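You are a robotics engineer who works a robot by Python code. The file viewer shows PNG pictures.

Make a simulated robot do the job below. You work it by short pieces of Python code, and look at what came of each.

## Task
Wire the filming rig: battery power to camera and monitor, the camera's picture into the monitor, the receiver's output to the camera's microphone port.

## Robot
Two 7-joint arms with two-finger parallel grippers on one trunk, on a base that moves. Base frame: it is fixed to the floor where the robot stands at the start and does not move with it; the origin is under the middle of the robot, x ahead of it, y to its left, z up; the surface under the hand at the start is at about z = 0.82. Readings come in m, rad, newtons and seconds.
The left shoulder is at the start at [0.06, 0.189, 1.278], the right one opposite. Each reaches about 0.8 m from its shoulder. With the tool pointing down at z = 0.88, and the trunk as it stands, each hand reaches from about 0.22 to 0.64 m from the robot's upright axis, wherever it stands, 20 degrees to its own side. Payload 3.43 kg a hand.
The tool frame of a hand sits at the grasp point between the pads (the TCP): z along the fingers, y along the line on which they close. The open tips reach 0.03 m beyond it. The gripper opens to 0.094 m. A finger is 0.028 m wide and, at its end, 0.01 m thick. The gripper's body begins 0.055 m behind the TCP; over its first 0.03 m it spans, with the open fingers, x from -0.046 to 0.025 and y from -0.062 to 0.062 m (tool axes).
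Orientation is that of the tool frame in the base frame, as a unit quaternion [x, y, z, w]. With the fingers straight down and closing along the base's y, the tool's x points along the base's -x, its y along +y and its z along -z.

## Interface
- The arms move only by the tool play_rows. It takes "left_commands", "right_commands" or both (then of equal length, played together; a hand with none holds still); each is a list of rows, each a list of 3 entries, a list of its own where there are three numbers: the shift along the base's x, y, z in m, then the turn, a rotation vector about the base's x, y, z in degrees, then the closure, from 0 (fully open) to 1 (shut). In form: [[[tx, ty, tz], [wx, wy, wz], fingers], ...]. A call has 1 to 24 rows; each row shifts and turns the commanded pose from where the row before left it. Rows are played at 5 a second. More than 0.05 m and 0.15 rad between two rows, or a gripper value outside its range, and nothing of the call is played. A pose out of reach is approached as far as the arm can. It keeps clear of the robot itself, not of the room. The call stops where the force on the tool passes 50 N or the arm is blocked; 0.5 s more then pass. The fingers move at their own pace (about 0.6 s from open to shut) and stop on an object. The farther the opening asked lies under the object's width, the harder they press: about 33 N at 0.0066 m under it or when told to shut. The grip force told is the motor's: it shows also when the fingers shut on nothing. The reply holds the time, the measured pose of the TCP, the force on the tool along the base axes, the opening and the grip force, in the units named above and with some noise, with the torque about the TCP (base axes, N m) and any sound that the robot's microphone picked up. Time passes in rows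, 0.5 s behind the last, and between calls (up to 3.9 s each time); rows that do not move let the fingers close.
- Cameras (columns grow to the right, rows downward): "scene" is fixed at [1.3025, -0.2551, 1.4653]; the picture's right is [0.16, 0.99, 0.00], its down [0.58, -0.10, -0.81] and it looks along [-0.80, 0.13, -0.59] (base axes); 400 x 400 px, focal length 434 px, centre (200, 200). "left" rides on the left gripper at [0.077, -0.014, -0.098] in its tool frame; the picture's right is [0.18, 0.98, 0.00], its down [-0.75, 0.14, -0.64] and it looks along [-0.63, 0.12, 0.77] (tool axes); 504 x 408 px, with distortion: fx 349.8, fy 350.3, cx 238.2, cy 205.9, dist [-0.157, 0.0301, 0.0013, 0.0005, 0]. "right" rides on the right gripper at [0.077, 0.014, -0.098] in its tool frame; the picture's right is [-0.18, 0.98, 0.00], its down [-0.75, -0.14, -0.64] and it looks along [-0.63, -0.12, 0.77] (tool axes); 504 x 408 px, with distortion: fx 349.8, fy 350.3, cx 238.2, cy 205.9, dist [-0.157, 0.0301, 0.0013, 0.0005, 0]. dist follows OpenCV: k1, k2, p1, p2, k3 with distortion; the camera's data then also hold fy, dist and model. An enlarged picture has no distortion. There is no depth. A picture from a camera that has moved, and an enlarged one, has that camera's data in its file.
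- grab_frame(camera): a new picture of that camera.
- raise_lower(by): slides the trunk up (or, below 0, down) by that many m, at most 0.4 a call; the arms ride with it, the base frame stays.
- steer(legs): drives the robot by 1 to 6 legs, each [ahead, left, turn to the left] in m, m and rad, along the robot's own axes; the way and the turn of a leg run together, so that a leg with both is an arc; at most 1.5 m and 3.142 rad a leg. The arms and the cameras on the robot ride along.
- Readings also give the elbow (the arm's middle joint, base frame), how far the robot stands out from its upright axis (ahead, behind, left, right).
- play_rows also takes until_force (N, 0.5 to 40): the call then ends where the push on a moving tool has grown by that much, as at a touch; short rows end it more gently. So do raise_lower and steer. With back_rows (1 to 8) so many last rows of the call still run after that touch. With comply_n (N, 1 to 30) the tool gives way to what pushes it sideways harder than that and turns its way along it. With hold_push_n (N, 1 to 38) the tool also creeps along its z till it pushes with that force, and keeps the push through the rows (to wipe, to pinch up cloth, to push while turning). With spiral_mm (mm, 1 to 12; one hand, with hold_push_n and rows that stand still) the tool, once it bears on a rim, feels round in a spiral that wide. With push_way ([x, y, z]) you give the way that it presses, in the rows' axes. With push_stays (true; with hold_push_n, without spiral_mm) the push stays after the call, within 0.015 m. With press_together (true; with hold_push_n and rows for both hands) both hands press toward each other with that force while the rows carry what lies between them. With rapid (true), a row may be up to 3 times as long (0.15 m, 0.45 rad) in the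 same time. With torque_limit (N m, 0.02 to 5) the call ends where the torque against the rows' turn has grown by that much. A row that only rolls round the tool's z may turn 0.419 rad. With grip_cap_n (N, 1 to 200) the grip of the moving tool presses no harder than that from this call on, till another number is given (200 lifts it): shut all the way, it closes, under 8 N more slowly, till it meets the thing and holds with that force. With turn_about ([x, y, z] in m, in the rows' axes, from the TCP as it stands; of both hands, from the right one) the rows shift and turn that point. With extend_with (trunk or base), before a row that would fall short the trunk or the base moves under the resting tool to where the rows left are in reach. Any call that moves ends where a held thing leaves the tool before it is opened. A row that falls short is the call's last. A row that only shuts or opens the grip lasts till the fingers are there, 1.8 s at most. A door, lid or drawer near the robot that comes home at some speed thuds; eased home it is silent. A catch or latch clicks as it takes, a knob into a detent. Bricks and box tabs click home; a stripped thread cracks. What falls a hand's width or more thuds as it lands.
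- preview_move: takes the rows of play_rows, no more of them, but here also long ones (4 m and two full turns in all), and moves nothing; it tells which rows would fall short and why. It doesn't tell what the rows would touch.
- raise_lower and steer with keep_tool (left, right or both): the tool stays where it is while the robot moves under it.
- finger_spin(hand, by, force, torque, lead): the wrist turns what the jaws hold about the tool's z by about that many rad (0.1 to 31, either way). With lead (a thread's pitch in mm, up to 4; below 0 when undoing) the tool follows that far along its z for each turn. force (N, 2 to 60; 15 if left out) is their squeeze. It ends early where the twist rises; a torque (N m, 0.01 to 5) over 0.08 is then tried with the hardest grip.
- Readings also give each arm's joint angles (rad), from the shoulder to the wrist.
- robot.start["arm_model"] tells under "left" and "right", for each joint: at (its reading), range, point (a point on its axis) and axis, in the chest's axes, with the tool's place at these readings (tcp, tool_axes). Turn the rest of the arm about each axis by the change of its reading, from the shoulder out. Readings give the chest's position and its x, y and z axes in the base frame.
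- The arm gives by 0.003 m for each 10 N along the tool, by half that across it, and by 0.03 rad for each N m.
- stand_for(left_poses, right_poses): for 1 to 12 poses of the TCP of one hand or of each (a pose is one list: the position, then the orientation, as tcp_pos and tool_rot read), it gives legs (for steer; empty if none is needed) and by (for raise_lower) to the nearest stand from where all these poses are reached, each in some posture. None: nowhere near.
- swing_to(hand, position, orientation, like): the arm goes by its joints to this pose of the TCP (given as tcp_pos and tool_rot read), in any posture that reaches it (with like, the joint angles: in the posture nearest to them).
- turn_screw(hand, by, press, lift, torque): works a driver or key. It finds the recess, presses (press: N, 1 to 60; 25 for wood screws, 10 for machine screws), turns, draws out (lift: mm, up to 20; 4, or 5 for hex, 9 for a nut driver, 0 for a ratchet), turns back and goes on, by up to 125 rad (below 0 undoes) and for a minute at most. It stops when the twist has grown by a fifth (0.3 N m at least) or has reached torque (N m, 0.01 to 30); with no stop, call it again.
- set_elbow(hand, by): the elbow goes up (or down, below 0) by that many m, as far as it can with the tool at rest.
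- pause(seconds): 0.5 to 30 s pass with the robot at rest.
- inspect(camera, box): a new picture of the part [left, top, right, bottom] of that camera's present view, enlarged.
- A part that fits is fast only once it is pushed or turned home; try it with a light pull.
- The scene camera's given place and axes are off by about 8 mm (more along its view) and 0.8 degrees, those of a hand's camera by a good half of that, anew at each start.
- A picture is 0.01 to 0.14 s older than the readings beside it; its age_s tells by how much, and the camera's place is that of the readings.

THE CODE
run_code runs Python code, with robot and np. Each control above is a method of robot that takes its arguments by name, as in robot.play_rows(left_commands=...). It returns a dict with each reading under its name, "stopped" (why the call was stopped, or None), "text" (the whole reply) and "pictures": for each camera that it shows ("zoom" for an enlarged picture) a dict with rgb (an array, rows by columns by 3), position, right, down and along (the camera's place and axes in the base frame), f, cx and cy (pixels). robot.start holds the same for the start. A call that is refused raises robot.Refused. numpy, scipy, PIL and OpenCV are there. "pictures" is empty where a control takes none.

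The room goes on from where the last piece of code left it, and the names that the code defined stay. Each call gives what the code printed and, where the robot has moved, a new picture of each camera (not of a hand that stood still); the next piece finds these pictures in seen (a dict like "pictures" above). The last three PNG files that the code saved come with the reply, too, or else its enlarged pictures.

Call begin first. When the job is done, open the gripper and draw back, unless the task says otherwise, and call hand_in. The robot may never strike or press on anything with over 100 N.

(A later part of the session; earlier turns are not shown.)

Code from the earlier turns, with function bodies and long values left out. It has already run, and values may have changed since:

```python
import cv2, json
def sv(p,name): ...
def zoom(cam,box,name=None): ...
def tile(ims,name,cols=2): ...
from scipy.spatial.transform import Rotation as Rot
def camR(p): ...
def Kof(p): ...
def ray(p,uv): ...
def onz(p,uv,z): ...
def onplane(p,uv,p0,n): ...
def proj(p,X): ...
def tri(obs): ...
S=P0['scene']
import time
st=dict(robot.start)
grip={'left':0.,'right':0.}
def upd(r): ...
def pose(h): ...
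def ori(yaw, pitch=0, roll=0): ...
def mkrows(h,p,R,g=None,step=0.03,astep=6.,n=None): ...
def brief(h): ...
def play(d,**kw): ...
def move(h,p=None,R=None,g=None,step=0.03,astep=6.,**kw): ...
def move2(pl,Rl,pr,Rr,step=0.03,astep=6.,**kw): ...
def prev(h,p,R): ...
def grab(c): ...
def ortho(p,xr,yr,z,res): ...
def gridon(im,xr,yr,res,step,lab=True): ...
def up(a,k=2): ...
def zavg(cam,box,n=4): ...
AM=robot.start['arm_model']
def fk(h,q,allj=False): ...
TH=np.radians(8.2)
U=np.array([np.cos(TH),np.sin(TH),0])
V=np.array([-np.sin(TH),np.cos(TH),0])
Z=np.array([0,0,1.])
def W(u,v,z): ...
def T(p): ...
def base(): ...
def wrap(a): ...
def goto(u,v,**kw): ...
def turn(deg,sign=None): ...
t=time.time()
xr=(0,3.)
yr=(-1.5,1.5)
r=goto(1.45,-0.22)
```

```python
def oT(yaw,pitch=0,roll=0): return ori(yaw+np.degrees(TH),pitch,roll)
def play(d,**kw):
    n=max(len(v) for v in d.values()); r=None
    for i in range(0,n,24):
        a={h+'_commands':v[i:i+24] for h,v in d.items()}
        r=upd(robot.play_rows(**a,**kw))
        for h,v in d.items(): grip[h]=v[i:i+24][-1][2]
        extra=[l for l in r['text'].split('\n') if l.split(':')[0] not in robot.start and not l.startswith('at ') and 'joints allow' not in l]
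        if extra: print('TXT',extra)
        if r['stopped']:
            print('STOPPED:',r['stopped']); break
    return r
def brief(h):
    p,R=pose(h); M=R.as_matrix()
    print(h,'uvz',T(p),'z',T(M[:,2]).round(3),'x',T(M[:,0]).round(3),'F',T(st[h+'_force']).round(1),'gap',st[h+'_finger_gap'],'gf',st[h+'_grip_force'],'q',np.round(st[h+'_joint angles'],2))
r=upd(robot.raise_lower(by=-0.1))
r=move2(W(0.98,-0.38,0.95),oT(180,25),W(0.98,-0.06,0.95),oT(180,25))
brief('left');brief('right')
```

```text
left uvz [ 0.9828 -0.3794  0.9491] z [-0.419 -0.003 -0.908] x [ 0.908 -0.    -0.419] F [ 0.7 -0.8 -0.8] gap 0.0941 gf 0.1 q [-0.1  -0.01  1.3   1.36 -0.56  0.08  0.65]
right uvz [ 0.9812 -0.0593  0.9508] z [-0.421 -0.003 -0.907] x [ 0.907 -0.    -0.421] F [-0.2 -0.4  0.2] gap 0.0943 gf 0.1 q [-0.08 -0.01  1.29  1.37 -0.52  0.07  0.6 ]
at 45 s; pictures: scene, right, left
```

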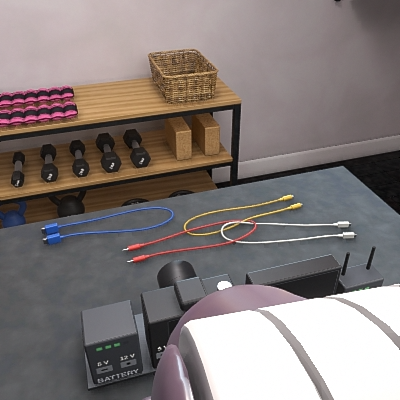

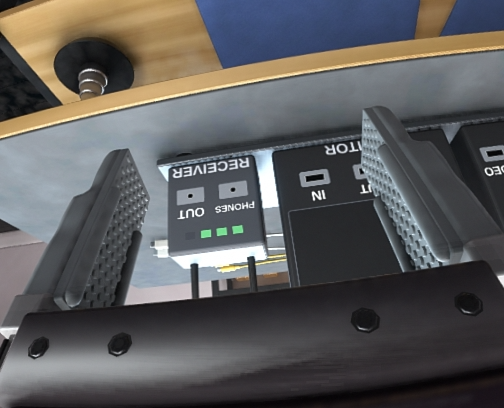

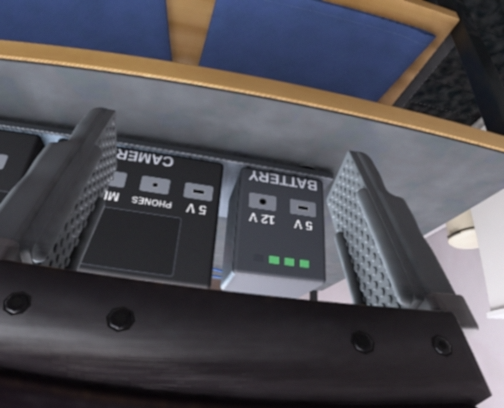

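```python
def gavg(c,n=4):
    ps=[grab(c) for _ in range(n)]
    p=dict(ps[0]); p['rgb']=np.mean([a['rgb'] for a in ps],0).round().astype(np.uint8)
    for k in ('position','right','down','along'): p[k]=np.mean([a[k] for a in ps],0)
    p['sd']=np.std([a['position'] for a in ps],0)
    return p
cal={'left':[],'right':[]}
def both():
    for h in cal: cal[h].append(gavg(h))
both(); print(cal['left'][0]['sd'],cal['right'][0]['sd'])
print('recOUT',T(tri([(S,(368,302)),(cal['right'][0],(190,196))])[0]))
print('monIN',T(tri([(S,(315,314.5)),(cal['right'][0],(314,178))])[0]))
print('bat5',T(tri([(S,(104.5,369.5)),(cal['left'][0],(302,208))])[0]))
print('cam5',T(tri([(S,(163.5,354.5)),(cal['left'][0],(198,191))])[0]))
seq=[((0.92,-0.42,0.92,180,30,0),(0.92,-0.02,0.92,180,30,0)),
     ((0.95,-0.36,0.90,180,45,0),(0.95,-0.08,0.90,180,45,0)),
     ((0.94,-0.46,0.94,155,25,0),(0.94,-0.17,0.94,155,25,0)),
     ((0.94,-0.27,0.94,205,25,0),(0.94,0.03,0.94,205,25,0)),
     ((0.95,-0.38,1.02,180,0,0),(0.95,-0.08,1.02,180,0,0)),
     ((0.95,-0.40,0.96,180,20,20),(0.95,-0.10,0.96,180,20,20)),
     ((0.95,-0.36,0.96,180,20,-20),(0.95,-0.06,0.96,180,20,-20)),
     ((1.05,-0.36,1.0,180,15,0),(1.05,-0.10,1.0,180,15,0))]
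for a,b in seq:
    r=move2(W(*a[:3]),oT(*a[3:]),W(*b[:3]),oT(*b[3:]))
    if r['stopped']: break
    robot.pause(seconds=0.5); both()
tile([p['rgb'][::-1,::-1] for p in cal['left']],'a.png',3)
tile([p['rgb'][::-1,::-1] for p in cal['right']],'b.png',3)
```

```text
[0. 0. 0.] [0. 0. 0.]
recOUT [ 0.8581 -0.007   0.8812]
monIN [ 0.8496 -0.1044  0.8759]
bat5 [ 0.8458 -0.4568  0.8768]
cam5 [ 0.8519 -0.3683  0.8799]
at 66 s; pictures: scene, right, left, a.png, b.png
```

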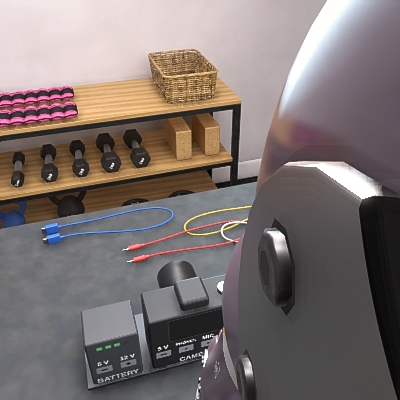

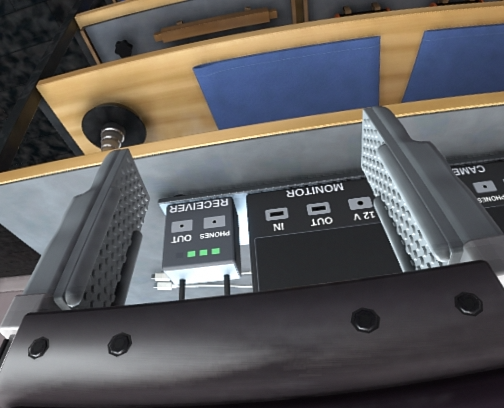

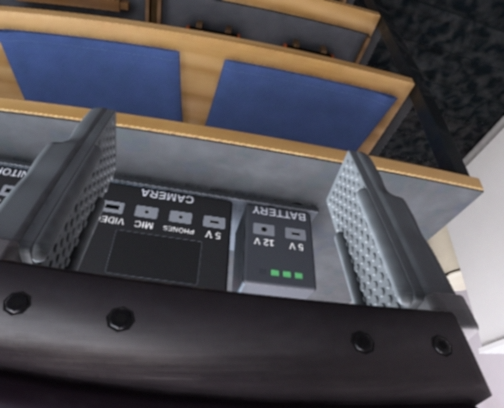

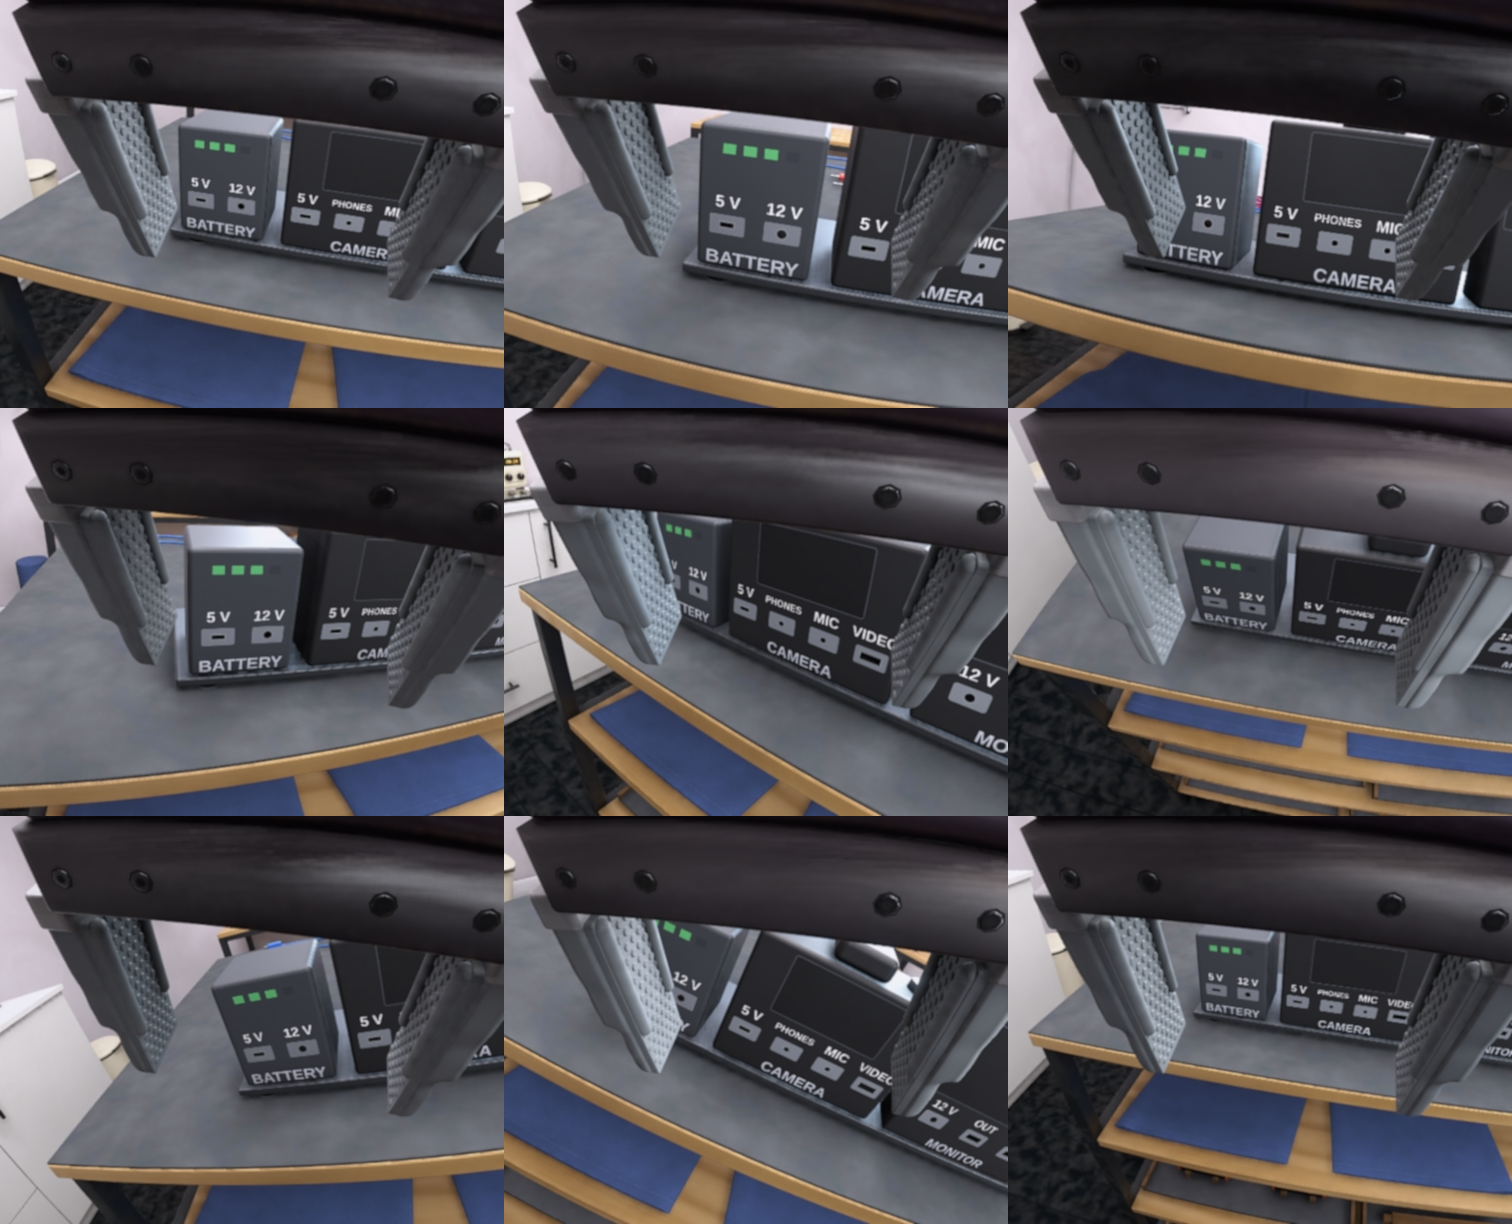

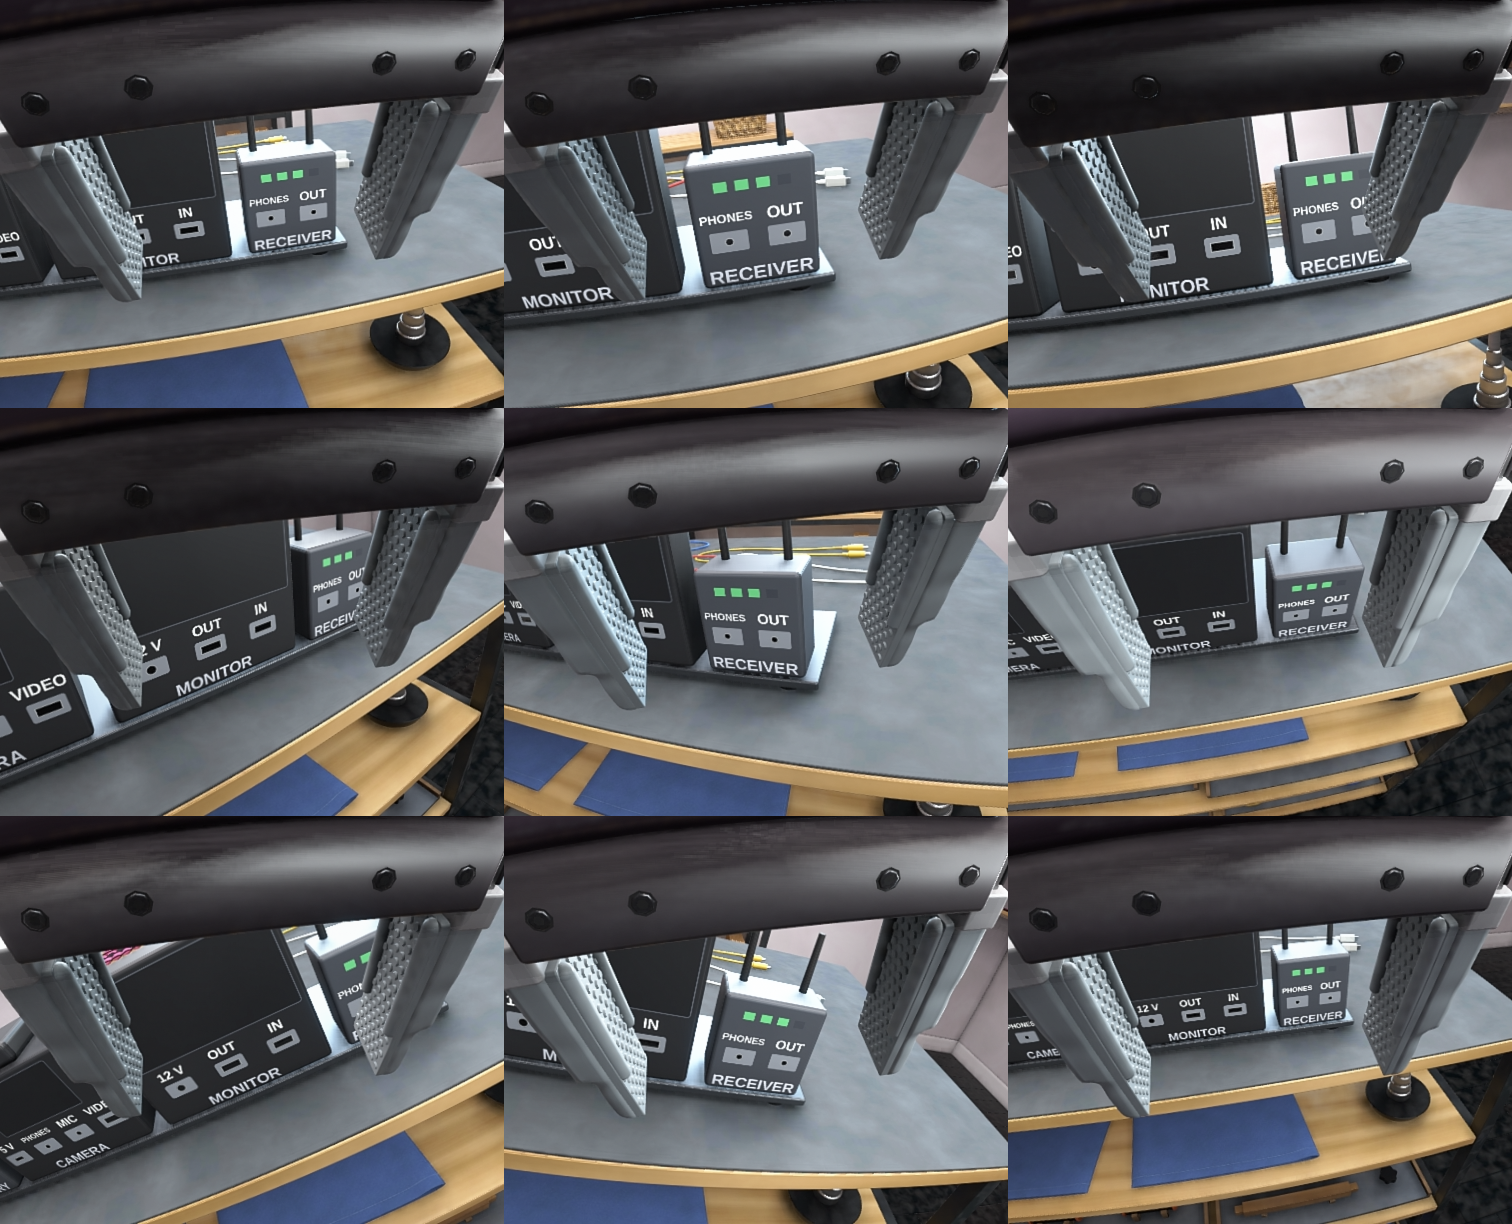

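```python
def fl(u,v): return (503-u,407-v)
L=cal['left'];Rr=cal['right']
X,e=tri([(L[0],(302,208)),(L[1],fl(223,225)),(L[3],fl(218,229)),(L[5],fl(206,194)),(L[8],fl(208,173))]);print(T(X),e)
X,e=tri([(Rr[0],(190,196)),(Rr[1],fl(283,233)),(Rr[4],fl(270,231)),(Rr[5],fl(327,202)),(Rr[8],fl(321,182))]);print(T(X),e)
def rect(p,o,ex,ey,w,h,res):
    a=np.arange(w)*res; b=np.arange(h)*res
    A,B=np.meshgrid(a,b); Wp=(o+A[...,None]*ex+B[...,None]*ey).reshape(-1,3)
    C=(Wp-p['position'])@camR(p)
    ok=(C[:,2]>0.01)&(np.hypot(C[:,0],C[:,1])<1.25*C[:,2])
    uv=np.full((len(Wp),2),-10.,np.float32)
    if ok.any(): uv[ok]=proj(p,Wp[ok])
    uv=uv.reshape(h,w,2)
    return cv2.remap(p['rgb'],uv[...,0],uv[...,1],cv2.INTER_CUBIC)
ims=[rect(p,W(0.835,-0.52,0.91),V,-Z,1200,160,0.0005) for p in [S,L[0],L[4],L[8],Rr[0],Rr[3],Rr[8]]]
tile(ims,'a.png',1)
```

```text
[ 0.8241 -0.4583  0.868 ] [0.0013, 0.0015, 0.0013, 0.0019, 0.0021]
[0.8352 0.0004 0.8685] [0.0011, 0.0003, 0.0011, 0.001, 0.0008]
at 66 s; pictures: a.png
```

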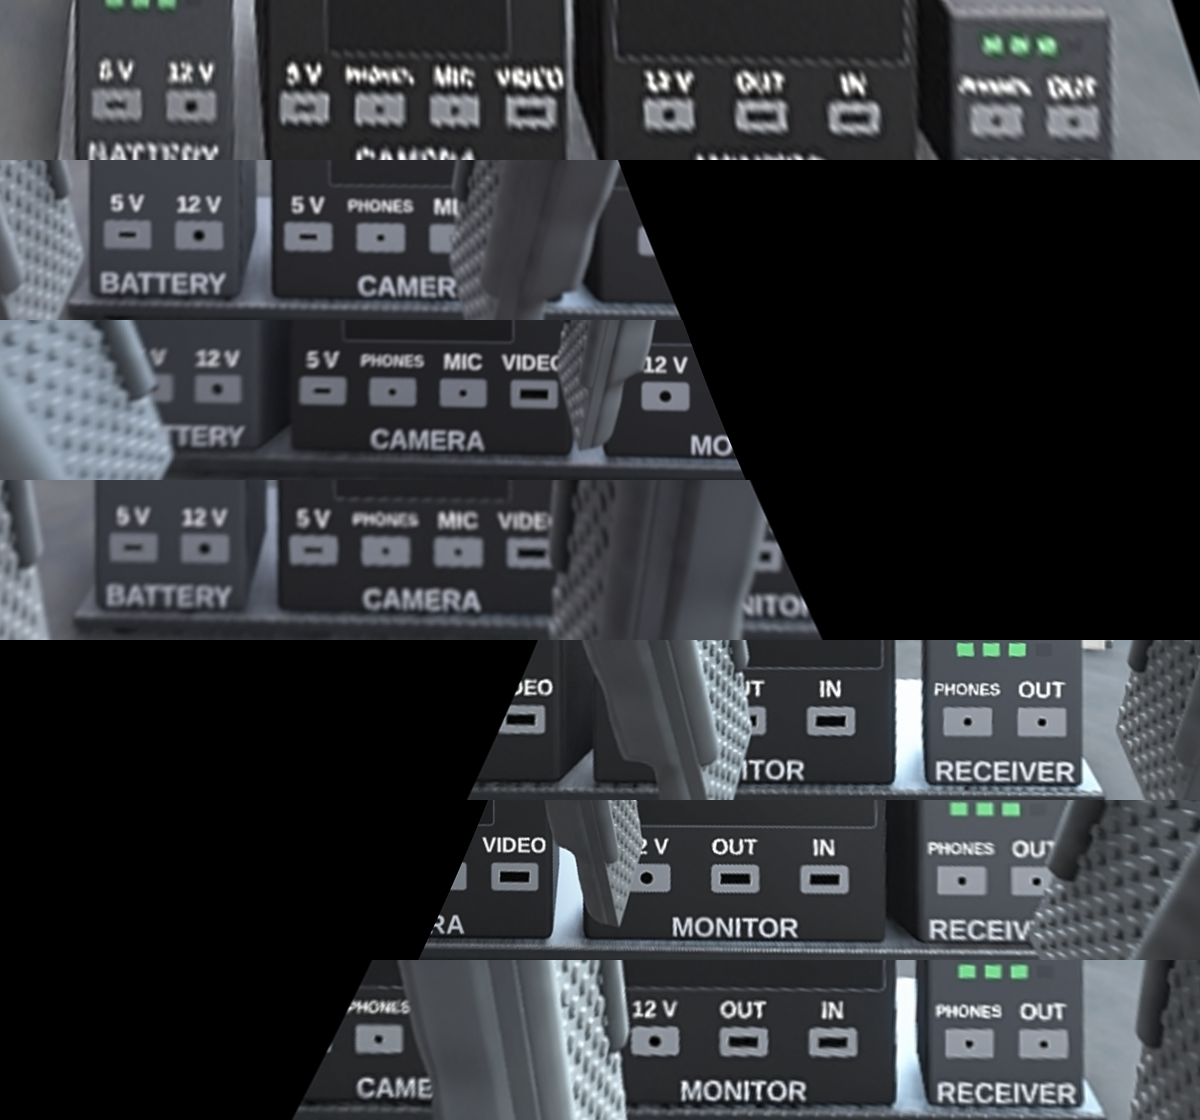

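```python
from scipy.optimize import least_squares
def Kof(p):
    return np.array([[p['f'],0,p['cx']-0.5],[0,p.get('fy',p['f']),p['cy']-0.5],[0,0,1.]])
names=['b5','b12','c5','cph','cmic','cvid','m12','mout','min','rph','rout']
kinds=['usb','bar','usb','jack','jack','hdmi','bar','hdmi','hdmi','jack','jack']
v0=[-0.457,-0.421,-0.365,-0.329,-0.293,-0.257,-0.189,-0.145,-0.102,-0.036,0.0]
SK={n:W(0.826+(v+0.457)*0.02,v,0.868) for n,v in zip(names,v0)}
RES=0.00025
def templ(kind):
    k=8; w,h=121,85
    im=np.full((h*k,w*k),0.25,np.float32); cx,cy=w*k/2-0.5,h*k/2-0.5
    yy,xx=np.mgrid[:h*k,:w*k]; x=(xx-cx)*RES/k; y=(yy-cy)*RES/k
    im[(abs(x)<0.012)&(abs(y)<0.0075)]=0.6
    m={'usb':(abs(x)<0.0046)&(abs(y)<0.0016),'hdmi':(abs(x)<0.0074)&(abs(y)<0.0027),'bar':np.hypot(x,y)<0.0031,'jack':np.hypot(x,y)<0.002}[kind]
    im[m]=0.05
    return cv2.GaussianBlur(cv2.resize(im,(w,h),interpolation=cv2.INTER_AREA),(0,0),2)
TP={k:templ(k) for k in set(kinds)}
def findsock(p,n,c=None,rad=0.012):
    c=SK[n] if c is None else c
    t=TP[kinds[names.index(n)]]; m=int(rad/RES); h,w=t.shape[0]+2*m,t.shape[1]+2*m
    o=c-V*RES*(w-1)/2+Z*RES*(h-1)/2
    im=rect(p,o,V,-Z,w,h,RES).astype(np.float32).mean(2)
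    s=cv2.matchTemplate(im,t,cv2.TM_CCOEFF_NORMED); s[~np.isfinite(s)]=0
    j,i=np.unravel_index(s.argmax(),s.shape)
    if not(0<i<2*m and 0<j<2*m): return None,0,None
    di=0.5*(s[j,i-1]-s[j,i+1])/(s[j,i-1]-2*s[j,i]+s[j,i+1]); dj=0.5*(s[j-1,i]-s[j+1,i])/(s[j-1,i]-2*s[j,i]+s[j+1,i])
    X=c+V*RES*(i+di-m)-Z*RES*(j+dj-m)
    return proj(p,X)[0],float(s[j,i]),X
obs=[]
for h in cal:
    for vi,p in enumerate(cal[h]):
        row=[]
        for n in names:
            uv,s,X=findsock(p,n)
            if s>0.85: obs.append((h,vi,n,uv)); row.append('%s %.2f'%(n,s))
        print(h,vi,row)
COR={'left':np.zeros(6),'right':np.zeros(6),'scene':np.zeros(6)}
def corr(p,c):
    q=dict(p); R=camR(p); q['position']=p['position']+R@c[:3]; R=R@Rot.from_rotvec(c[3:]).as_matrix()
    q['right'],q['down'],q['along']=R.T; return q
def unpack(x):
    return {'left':x[:6],'right':x[6:12]},dict(zip(names,x[12:45].reshape(-1,3))),x[45:].reshape(2,-1,6)
def resid(x):
    C,P,N=unpack(x); out=[]
    cams={(h,vi):corr(p,C[h]+N[int(h=='right'),vi]) for h in cal for vi,p in enumerate(cal[h])}
    for h,vi,n,uv in obs: out+=list((proj(cams[h,vi],P[n])[0]-uv)/0.15)
    out+=list((N/np.array([.0003]*3+[.001]*3)).ravel())
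    out+=list(x[:12]/np.array(([.005]*3+[.01]*3)*2))
    return np.array(out)
x0=np.r_[np.zeros(12),np.array([SK[n] for n in names]).ravel(),np.zeros(2*9*6)]
sol=least_squares(resid,x0,loss='soft_l1',x_scale=0.001)
C,P,N=unpack(sol.x); print(C); print('rms px',np.sqrt(np.mean(sol.fun[:2*len(obs)]**2))*0.15,'N sd',N.reshape(-1,6).std(0))
cov=np.linalg.inv(sol.jac.T@sol.jac); print('sd',np.sqrt(np.diag(cov))[:18])
for n in names: print(n,T(P[n]))
```

```text
left 0 ['b5 0.97', 'b12 0.98', 'c5 0.95', 'cph 0.97']
left 1 ['b5 0.98', 'b12 0.98', 'c5 0.96', 'cmic 0.94']
left 2 ['b12 0.98', 'c5 0.97', 'cph 0.98']
left 3 ['b5 0.98', 'b12 0.97', 'c5 0.95', 'cph 0.96']
left 4 ['b12 0.95', 'c5 0.94', 'cph 0.97', 'cmic 0.97', 'cvid 0.93', 'm12 0.97']
left 5 ['b5 0.95', 'b12 0.96', 'c5 0.92', 'cph 0.96', 'cmic 0.88']
left 6 ['b5 0.97', 'b12 0.98', 'c5 0.87']
left 7 ['c5 0.95', 'cph 0.97', 'cmic 0.97', 'cvid 0.93', 'm12 0.95', 'mout 0.93']
left 8 ['b5 0.96', 'b12 0.96', 'c5 0.94', 'cph 0.96', 'cmic 0.96', 'cvid 0.85']
right 0 ['min 0.95', 'rph 0.98', 'rout 0.98']
right 1 ['mout 0.95', 'rph 0.97', 'rout 0.97']
right 2 ['min 0.95', 'rph 0.97']
right 3 ['cvid 0.95', 'mout 0.95', 'min 0.96', 'rph 0.97']
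right 4 ['min 0.86', 'rph 0.97', 'rout 0.98']
right 5 ['mout 0.92', 'min 0.92', 'rph 0.97', 'rout 0.97']
right 6 ['c5 0.96', 'cph 0.97', 'cmic 0.97', 'm12 0.96', 'mout 0.94', 'min 0.94']
right 7 ['rph 0.97', 'rout 0.98']
right 8 ['cph 0.98', 'm12 0.89', 'mout 0.94', 'min 0.94', 'rph 0.98', 'rout 0.98']
{'left': array([ 0.0023, -0.0022,  0.002 ,  0.0028,  0.0072, -0.001 ]), 'right': array([-0.0046, -0.0023,  0.003 ,  0.0008,  0.0047,  0.0048])}
rms px 0.06009516091290008 N sd [0.0004 0.0003 0.0002 0.0009 0.0012 0.0002]
sd [0.0011 0.0009 0.001  0.0021 0.0023 0.0027 0.0012 0.0009 0.0009 0.0022 0.0024 0.0026 0.0007 0.0008 0.0009 0.0006 0.0008 0.0009]
b5 [ 0.8266 -0.4627  0.8662]
b12 [ 0.8274 -0.4257  0.8662]
c5 [ 0.8283 -0.3696  0.8661]
cph [ 0.829  -0.3326  0.8661]
cmic [ 0.8297 -0.2956  0.8661]
cvid [ 0.8304 -0.2588  0.866 ]
m12 [ 0.8316 -0.1913  0.8659]
mout [ 0.8327 -0.1467  0.8659]
min [ 0.8334 -0.1019  0.8658]
rph [ 0.8346 -0.0338  0.8658]
rout [0.8352 0.003  0.8657]
at 66 s; pictures: none, as the robot has not moved
```

```python
SK.update(P); COR.update(C)
def gavg(c,n=3):
    cs=[c] if isinstance(c,str) else c
    PS={k:[] for k in cs}
    for i in range(n):
        upd(robot.pause(seconds=0.5))
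        for k in cs: PS[k].append(grab(k))
    out={}
    for k,ps in PS.items():
        p=dict(ps[0]); p['rgb']=np.mean([a['rgb'] for a in ps],0).round().astype(np.uint8)
        for f in ('position','right','down','along'): p[f]=np.mean([a[f] for a in ps],0)
        p['sd']=np.std([a['position'] for a in ps],0); p['n']=n; out[k]=p
    return out[c] if isinstance(c,str) else out
def both():
    o=gavg(['left','right'],4)
    for h in cal: cal[h].append(o[h])
seq=[((0.94,-0.52,0.93,130,25,0),(0.94,-0.20,0.93,130,25,0)),
     ((0.93,-0.48,0.90,150,45,15),(0.93,-0.17,0.90,150,45,15)),
     ((0.96,-0.38,0.88,180,60,0),(0.96,-0.08,0.88,180,60,0)),
     ((0.94,-0.24,0.93,225,25,0),(0.94,0.06,0.93,225,25,0)),
     ((0.94,-0.28,0.94,200,20,-40),(0.94,0.02,0.94,200,20,-40)),
     ((0.93,-0.36,1.06,180,-15,0),(0.93,-0.06,1.06,180,-15,0)),
     ((0.94,-0.46,0.94,160,20,40),(0.94,-0.16,0.94,160,20,40)),
     ((0.91,-0.38,0.90,180,25,0),(0.91,-0.14,0.90,180,25,0))]
for a,b in seq:
    r=move2(W(*a[:3]),oT(*a[3:]),W(*b[:3]),oT(*b[3:]))
    if r['stopped']: break
    both(); print(cal['left'][-1]['sd'],cal['right'][-1]['sd'])
obs=[]
for h in cal:
    for vi,p in enumerate(cal[h]):
        row=[]
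        for n in names:
            uv,s,X=findsock(corr(p,COR[h]),n,rad=0.005)
            if s>0.9: obs.append((h,vi,n,uv)); row.append(n)
        if vi>8: print(h,vi,row)
NV=len(cal['left'])
x0=np.r_[COR['left'],COR['right'],np.array([SK[n] for n in names]).ravel(),np.zeros(2*NV*6)]
def resid(x):
    C,P,N=unpack(x); out=[]
    for h in cal:
        for vi,p in enumerate(cal[h]):
            o=[(n,uv) for hh,v,n,uv in obs if hh==h and v==vi]
            if o: out+=list(((proj(corr(p,C[h]+N[int(h=='right'),vi]),np.array([P[n] for n,_ in o]))-np.array([uv for _,uv in o]))/0.1).ravel())
    wt=np.array([np.sqrt(p.get('n',1)) for p in cal['left']])[None,:,None]
    out+=list((wt*N/np.array([.0004]*3+[.0015]*3)).ravel())
    out+=list(x[:12]/np.array(([.005]*3+[.01]*3)*2))
    return np.array(out)
sol=least_squares(resid,x0,loss='soft_l1',x_scale=0.001,max_nfev=15)
C,P,N=unpack(sol.x); print(C); print('rms px',np.sqrt(np.mean(sol.fun[:2*len(obs)]**2))*0.1,'N sd',N[:,9:].reshape(-1,6).std(0))
cov=np.linalg.inv(sol.jac.T@sol.jac); print('sd',np.sqrt(np.diag(cov))[:18])
for n in names: print(n,T(P[n]))
SK.update(P); COR.update(C)
```

```text
[0. 0. 0.] [0. 0. 0.]
[0. 0. 0.] [0. 0. 0.]
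TXT ['left hand out of reach, approached as far as the arm can: row 2 (row 2: joint 3, 7 at its end (1 is at the shoulder); short by 0.018 m and 0.105 rad)']
[0. 0. 0.] [0. 0. 0.]
TXT ['left hand out of reach, approached as far as the arm can: row 1 (row 1: joint 3, 7 at its end (1 is at the shoulder); short by 0.01 m and 0.052 rad)']
[0. 0. 0.] [0. 0. 0.]
[0. 0. 0.] [0. 0. 0.]
TXT ['left hand out of reach, approached as far as the arm can: row 9 (row 9: joint 6 at its end (1 is at the shoulder); short by 0.004 m and 0.017 rad)', 'right hand out of reach, approached as far as the arm can: row 9 (row 9: joint 6 at its end (1 is at the shoulder); short by 0.004 m and 0.035 rad)']
[0. 0. 0.] [0. 0. 0.]
[0. 0. 0.] [0. 0. 0.]
[0. 0. 0.] [0. 0. 0.]
left 9 ['b5', 'b12', 'c5', 'cph', 'cmic']
left 10 ['b5', 'b12', 'c5']
left 11 ['b5', 'b12', 'c5']
left 12 ['b5', 'b12', 'c5']
left 13 ['c5', 'cph', 'cmic', 'cvid', 'm12', 'mout']
left 14 ['b12', 'c5', 'cph', 'cmic']
left 15 ['b5', 'b12']
left 16 ['b12', 'c5', 'cph']
right 9 ['cvid', 'mout', 'min', 'rph', 'rout']
right 10 ['cvid', 'mout', 'min', 'rph']
right 11 ['rph']
right 12 ['mout', 'rph']
right 13 ['rph', 'rout']
right 14 ['min', 'rph', 'rout']
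right 15 ['cmic', 'cvid', 'm12', 'mout', 'min']
right 16 ['m12', 'mout', 'min']
{'left': array([ 0.0024, -0.002 ,  0.002 ,  0.0029,  0.0074, -0.0014]), 'right': array([-0.005 , -0.0019,  0.0028,  0.0004,  0.0047,  0.0044])}
rms px 0.07001231459189898 N sd [0.0006 0.0006 0.0003 0.0002 0.0002 0.0001]
sd [0.0007 0.0006 0.0006 0.0015 0.0015 0.0017 0.0007 0.0005 0.0006 0.0014 0.0016 0.0016 0.0004 0.0006 0.0005 0.0004 0.0005 0.0005]
b5 [ 0.8268 -0.4628  0.8665]
b12 [ 0.8274 -0.4258  0.8665]
c5 [ 0.8283 -0.3697  0.8664]
cph [ 0.8289 -0.3328  0.8663]
cmic [ 0.8296 -0.2958  0.8664]
cvid [ 0.8304 -0.2588  0.8663]
m12 [ 0.8315 -0.1915  0.8661]
mout [ 0.8323 -0.1466  0.866 ]
min [ 0.833  -0.1019  0.8659]
rph [ 0.8338 -0.0336  0.8657]
rout [0.8345 0.0033 0.8657]
at 100 s; pictures: scene, right, left
```

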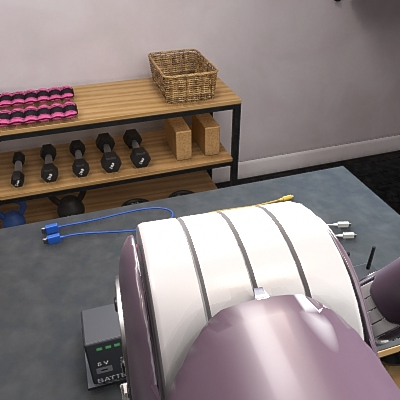

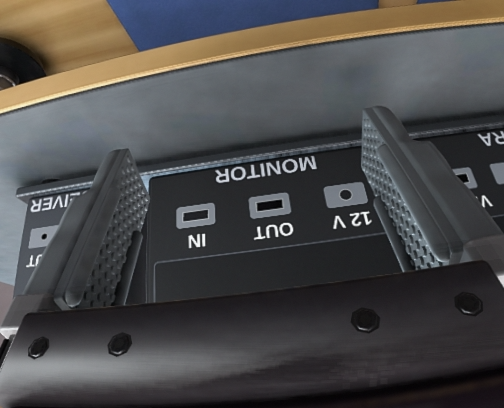

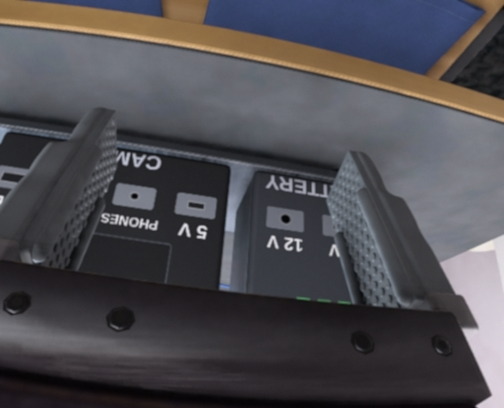

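```python
def cz(cam,X,half=42,name=None):
    # enlarged picture about world point X, with the mount correction applied
    p=corr(grab(cam),COR[cam]); u,v=proj(p,X)[0]
    H,Wd=p['rgb'].shape[:2]; hw=half*Wd/H if cam!='scene' else half
    u=np.clip(u,hw,Wd-hw); v=np.clip(v,half,H-half)
    z=corr(zoom(cam,[int(u-hw),int(v-half),int(u+hw),int(v+half)]),COR[cam])
    if name: sv(z,name)
    return z
ims=[]
for cam,n in [('right','min'),('right','m12'),('left','c5'),('left','cph')]:
    z=cz(cam,SK[n],36); f=corr(grab(cam),COR[cam])
    print(n,z['f'],T(findsock(z,n,rad=0.003)[2]),T(findsock(f,n,rad=0.003)[2]),T(SK[n]))
    ims.append(rect(z,SK[n]-V*0.015+Z*0.01,V,-Z,300,200,0.0001))
tile(ims,'a.png',4)
for i in range(3):
    r=upd(robot.pause(seconds=0.5)); print(st['left_tcp_pos'],st['left_tool_rot'],st['left_force'],grab('left')['position'],st['robot x, y, heading'],st['chest position'])
print(repr(grab('left')['position'][0]),st['stands out'])
```

```text
min 1957.8 [ 0.833  -0.1015  0.8661] [ 0.833  -0.1014  0.8661] [ 0.833  -0.1019  0.8659]
m12 1880.2 [ 0.8315 -0.1914  0.8662] [ 0.8315 -0.1914  0.8662] [ 0.8315 -0.1915  0.8661]
c5 1957.8 [ 0.8283 -0.3692  0.8657] [ 0.8283 -0.3692  0.8657] [ 0.8283 -0.3697  0.8664]
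cph 1882.3 [ 0.8289 -0.3322  0.8656] [ 0.8289 -0.3322  0.8656] [ 0.8289 -0.3328  0.8663]
[0.9544, -0.2475, 0.8999] [0.973, 0.07, -0.217, 0.016] [0.4, -0.5, 1.1] [ 1.0627 -0.2159  0.9573] [1.4593, -0.0141, -2.989] [1.4611, -0.0132, 1.1951]
[0.9544, -0.2475, 0.8999] [0.973, 0.07, -0.217, 0.016] [0.0, 0.3, 0.8] [ 1.0627 -0.2159  0.9573] [1.4593, -0.0141, -2.989] [1.4611, -0.0132, 1.1951]
[0.9544, -0.2475, 0.8999] [0.973, 0.07, -0.217, 0.016] [0.1, -0.9, -0.5] [ 1.0627 -0.2159  0.9573] [1.4593, -0.0141, -2.989] [1.4611, -0.0132, 1.1951]
np.float64(1.0627) [0.564, 0.248, 0.264, 0.269]
at 102 s; pictures: scene, a.png
```

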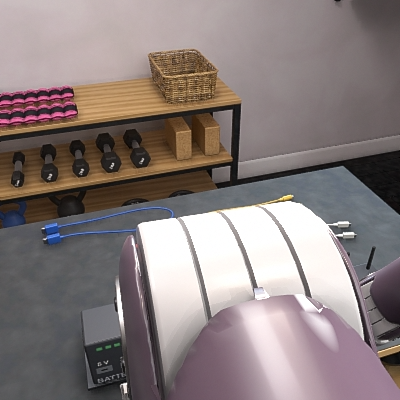

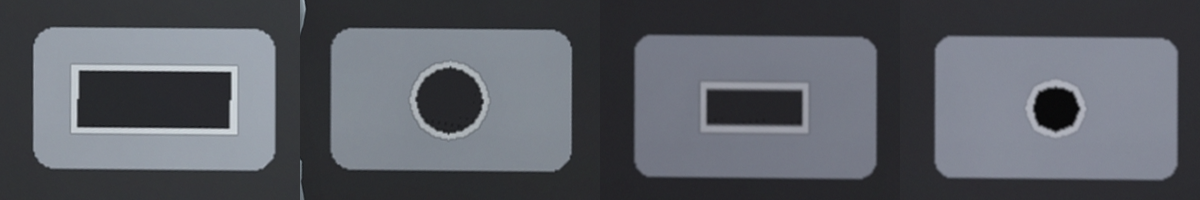

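```python
r=move2(W(0.97,-0.40,0.95),oT(180,25),W(0.90,-0.115,0.885),oT(180,42))
z=cz('right',SK['min'],34); z2=cz('right',SK['mout'],34)
def gam(a,g=0.5):
    a=a['rgb'] if isinstance(a,dict) else a
    return (255*(a/255.)**g).astype(np.uint8)
tile([up(gam(z)[104:304,102:402][::-1,::-1],2),up(gam(z2)[104:304,102:402][::-1,::-1],2)],'a.png')
```

```text
at 103 s; pictures: scene, right, left, a.png
```

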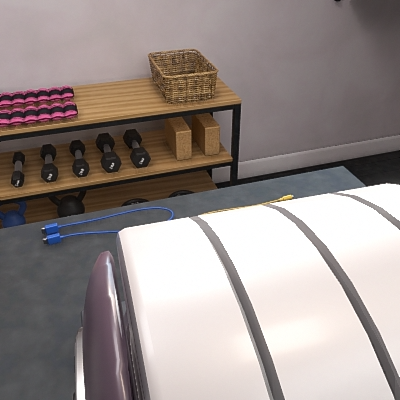

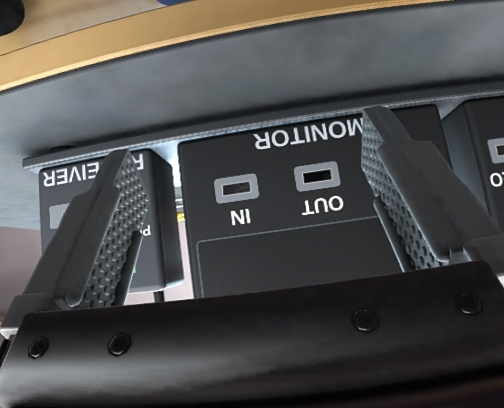

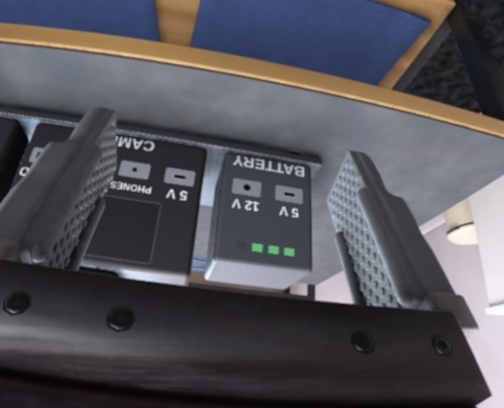

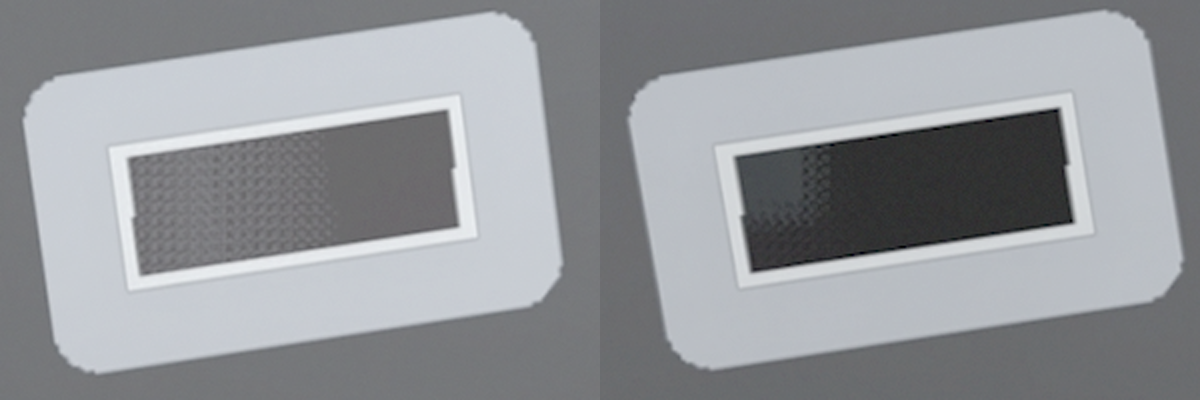

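```python
TH2=TH+np.arctan2(-(T(SK['rout'])[0]-T(SK['b5'])[0]),T(SK['rout'])[1]-T(SK['b5'])[1]); print(np.degrees(TH2))
NU=np.array([np.cos(TH2),np.sin(TH2),0]); NV_=np.array([-np.sin(TH2),np.cos(TH2),0])
def toolrect(p,h,y,xr=(-0.04,0.04),zr=(-0.04,0.04),res=0.0002):
    t,R=pose(h); M=R.as_matrix()
    im=rect(p,t+M@np.array([xr[0],y,zr[0]]),M[:,0],M[:,2],int((xr[1]-xr[0])/res),int((zr[1]-zr[0])/res),res)
    for a in np.arange(-0.1,0.1,0.01):
        i=int(round((a-xr[0])/res)); j=int(round((a-zr[0])/res))
        if 0<=i<im.shape[1]: im[::5,i]=(255,255,0) if abs(a)>1e-6 else (255,0,0)
        if 0<=j<im.shape[0]: im[j,::5]=(255,255,0) if abs(a)>1e-6 else (255,0,0)
    return im
ims=[toolrect(corr(grab(h),COR[h]),h,y) for h,y in (('right',0.047),('right',-0.047),('left',-0.047))]
tile(ims,'a.png',3)
def facerect(p,res=0.0005):
    o=SK['b5']-NV_*0.06+Z*(1.02-SK['b5'][2]); im=gam(rect(p,o,NV_,-Z,1200,420,res),0.7)
    for z in np.arange(0.82,1.02,0.02):
        j=int(round((1.02-z)/res)); im[j:j+1,::6]=(255,255,0); cv2.putText(im,'%.2f'%z,(0,j),0,0.35,(255,255,0))
    return im
tile([facerect(corr(cal['left'][14],COR['left'])),facerect(corr(cal['right'][14],COR['right']))],'b.png',1)
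```

```text
7.264570296914472
at 103 s; pictures: a.png, b.png
```

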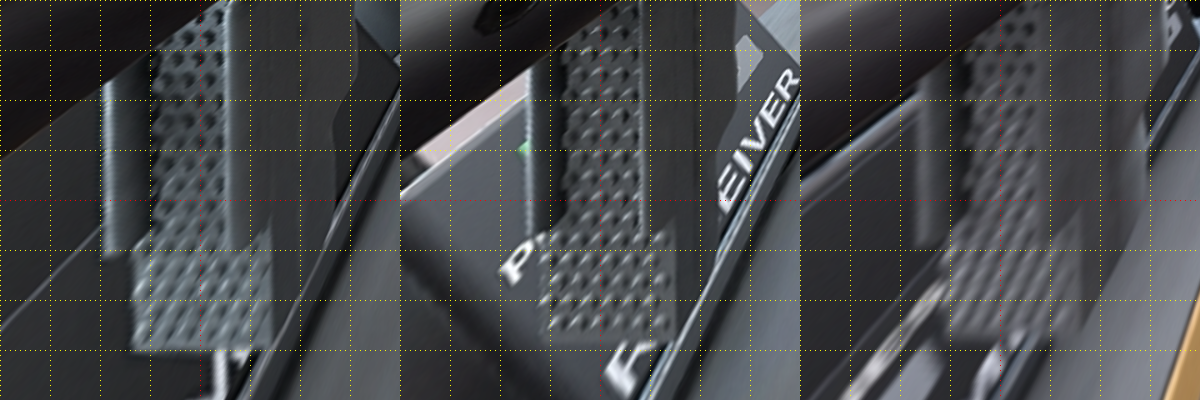

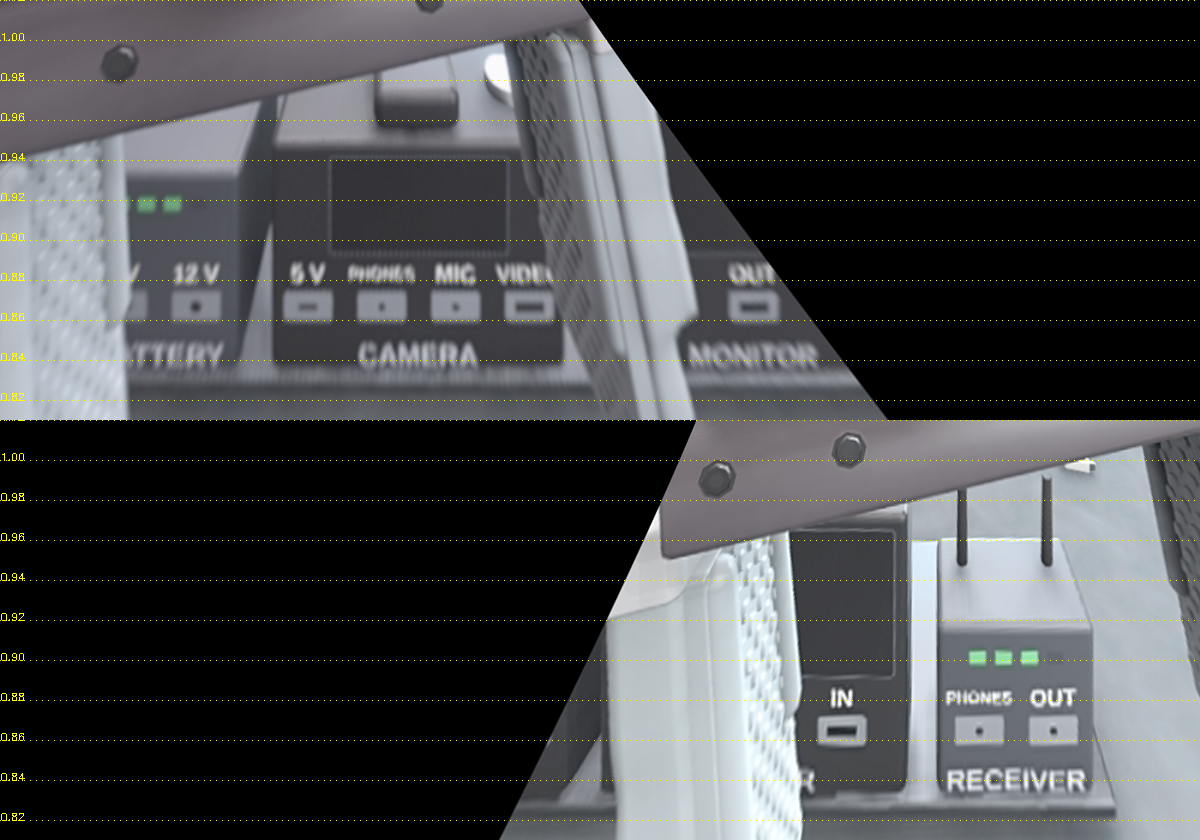

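```python
def rel(a,l,z):
    b=base(); c,s=np.cos(b[2]),np.sin(b[2]); return np.array([b[0]+c*a-s*l,b[1]+s*a+c*l,z])
def oB(yaw,pitch=0,roll=0): return ori(yaw+np.degrees(base()[2]),pitch,roll)
r=move2(W(1.0,-0.41,0.98),oT(180,15),W(1.0,-0.04,0.98),oT(180,15))
r=upd(robot.raise_lower(by=0.1))
r=move2(rel(0.36,0.19,1.16),oB(0),rel(0.36,-0.19,1.16),oB(0))
r=goto(1.45,0.85)
Sz={n:zoom('scene',[int(u-34),int(v-34),int(u+34),int(v+34)]) for n in names for u,v in [np.clip(proj(S,SK[n])[0],34,366)]}
r=turn(0,1); r=goto(0.0,0.85); r=goto(0.0,0.0)
```

```text
TXT ["right hand out of reach, approached as far as the arm can: row 6 (row 6: the arm can't take that pose from this posture; short by 0.006 m and 0.017 rad)"]
TXT ["right hand out of reach, approached as far as the arm can: row 1 (row 1: the arm can't take that pose from this posture; short by 0.018 m and 0.035 rad)"]
base uv [1.4704 0.8503] hd 179.5 stopped None
base uv [1.471  0.8541] hd 3.9 stopped None
base uv [0.0042 0.8382] hd 4.9 stopped None
base uv [0.0069 0.0051] hd 5.3 stopped None
at 135 s; pictures: scene, right, left, 282_zoom.png, 283_zoom.png, 284_zoom.png
```

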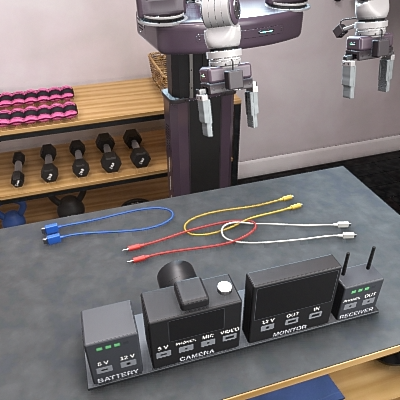

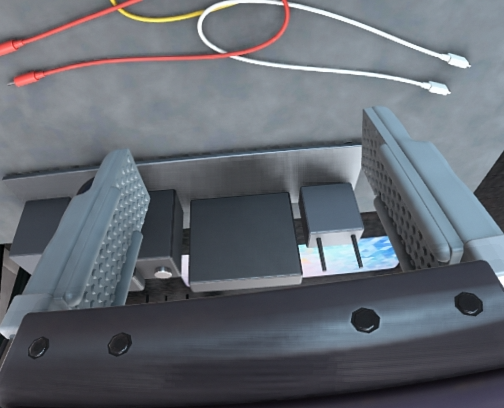

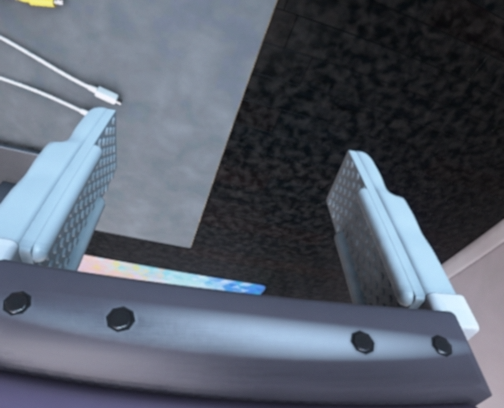

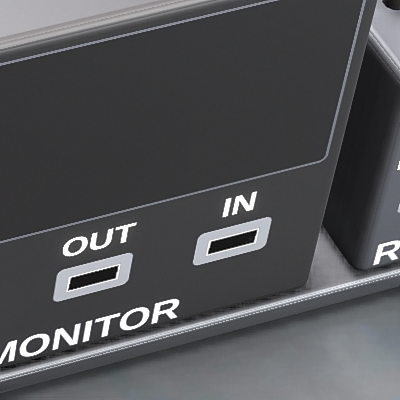

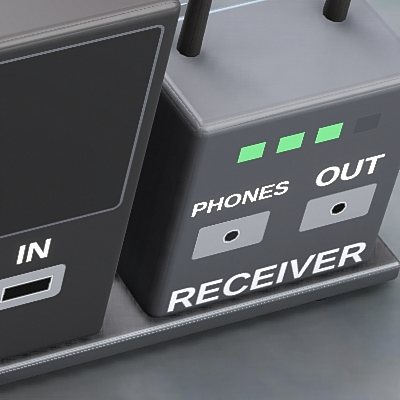

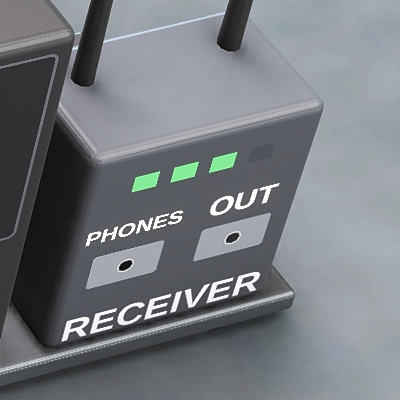

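```python
brief('left');brief('right'); print(st['text'])
def ik(h,p,R,b,cz_,q0=None,tries=6,rng=np.random.default_rng(0)):
    # b: base x,y,heading ; cz_: chest height
    Rb=Rot.from_euler('z',b[2]); pl=Rb.inv().apply(np.array(p)-np.array([b[0],b[1],cz_])); Rl=(Rb.inv()*R).as_matrix()
    lo,hi=np.array(AM[h]['range']).T; lo=lo+0.05; hi=hi-0.05
    qn=np.array([0,0.2,0.5,1.7,0,0.3,0]); best=None
    for t in range(tries):
        q=np.clip((qn if q0 is None else np.array(q0))+(rng.normal(0,0.6,7) if t else 0),lo+1e-3,hi-1e-3)
        def f(q):
            pp,RR=fk(h,q); return np.r_[(pp-pl)*100,Rot.from_matrix(RR@Rl.T).as_rotvec()*20,(q-qn)*0.02]
        s=least_squares(f,q,bounds=(lo,hi),max_nfev=40); e=np.linalg.norm(s.fun[:6])
        if best is None or e<best[0]: best=(e,s.x)
        if e<0.05: break
    return best
```

```text
left uvz [0.4136 0.2379 1.0963] z [ 0.201  0.017 -0.979] x [-0.975 -0.089 -0.202] F [ 1.1 -0.5  0.8] gap 0.0941 gf 0.0 q [-0.    0.08  0.92  1.64  0.    0.3  -0.  ]
right uvz [ 0.465  -0.1294  1.0807] z [ 0.268  0.023 -0.963] x [-0.959 -0.088 -0.269] F [0.  0.  0.4] gap 0.0943 gf 0.1 q [-0.03  0.65  0.04  2.19  0.81 -0.01 -0.78]
time_s: 134.8
left_tcp_pos: [0.3754, 0.2945, 1.0963]
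left_tool_rot: [-0.116, 0.988, 0.011, 0.101]
left_force: [1.2, -0.3, 0.8]
left_ft_torque: [0.03, 0.01, -0.01]
left_finger_gap: 0.0941
left_grip_force: 0.0
left_joint angles: [-0.002, 0.08, 0.92, 1.639, 0.0, 0.295, -0.003]
left_elbow: [0.176, 0.2436, 1.5197]
right_tcp_pos: [0.4787, -0.0618, 1.0807]
right_tool_rot: [-0.116, 0.984, 0.015, 0.135]
right_force: [0.0, 0.0, 0.4]
right_ft_torque: [-0.02, 0.0, -0.01]
right_finger_gap: 0.0943
right_grip_force: 0.1
right_joint angles: [-0.026, 0.653, 0.037, 2.189, 0.808, -0.014, -0.778]
right_elbow: [0.3209, -0.102, 1.5312]
trunk travel left (down, up): [-0.876, 0.114]
robot x, y, heading: [0.0061, 0.006, 0.235]
stands out: [0.473, 0.264, 0.266, 0.256]
chest position: [0.0034, 0.0107, 1.3035]
chest axes: [[0.9717, 0.2362, -0.0016], [-0.2362, 0.9717, -0.0008], [0.0014, 0.0012, 1.0]]
at 135 s; pictures: none, as the robot has not moved
```

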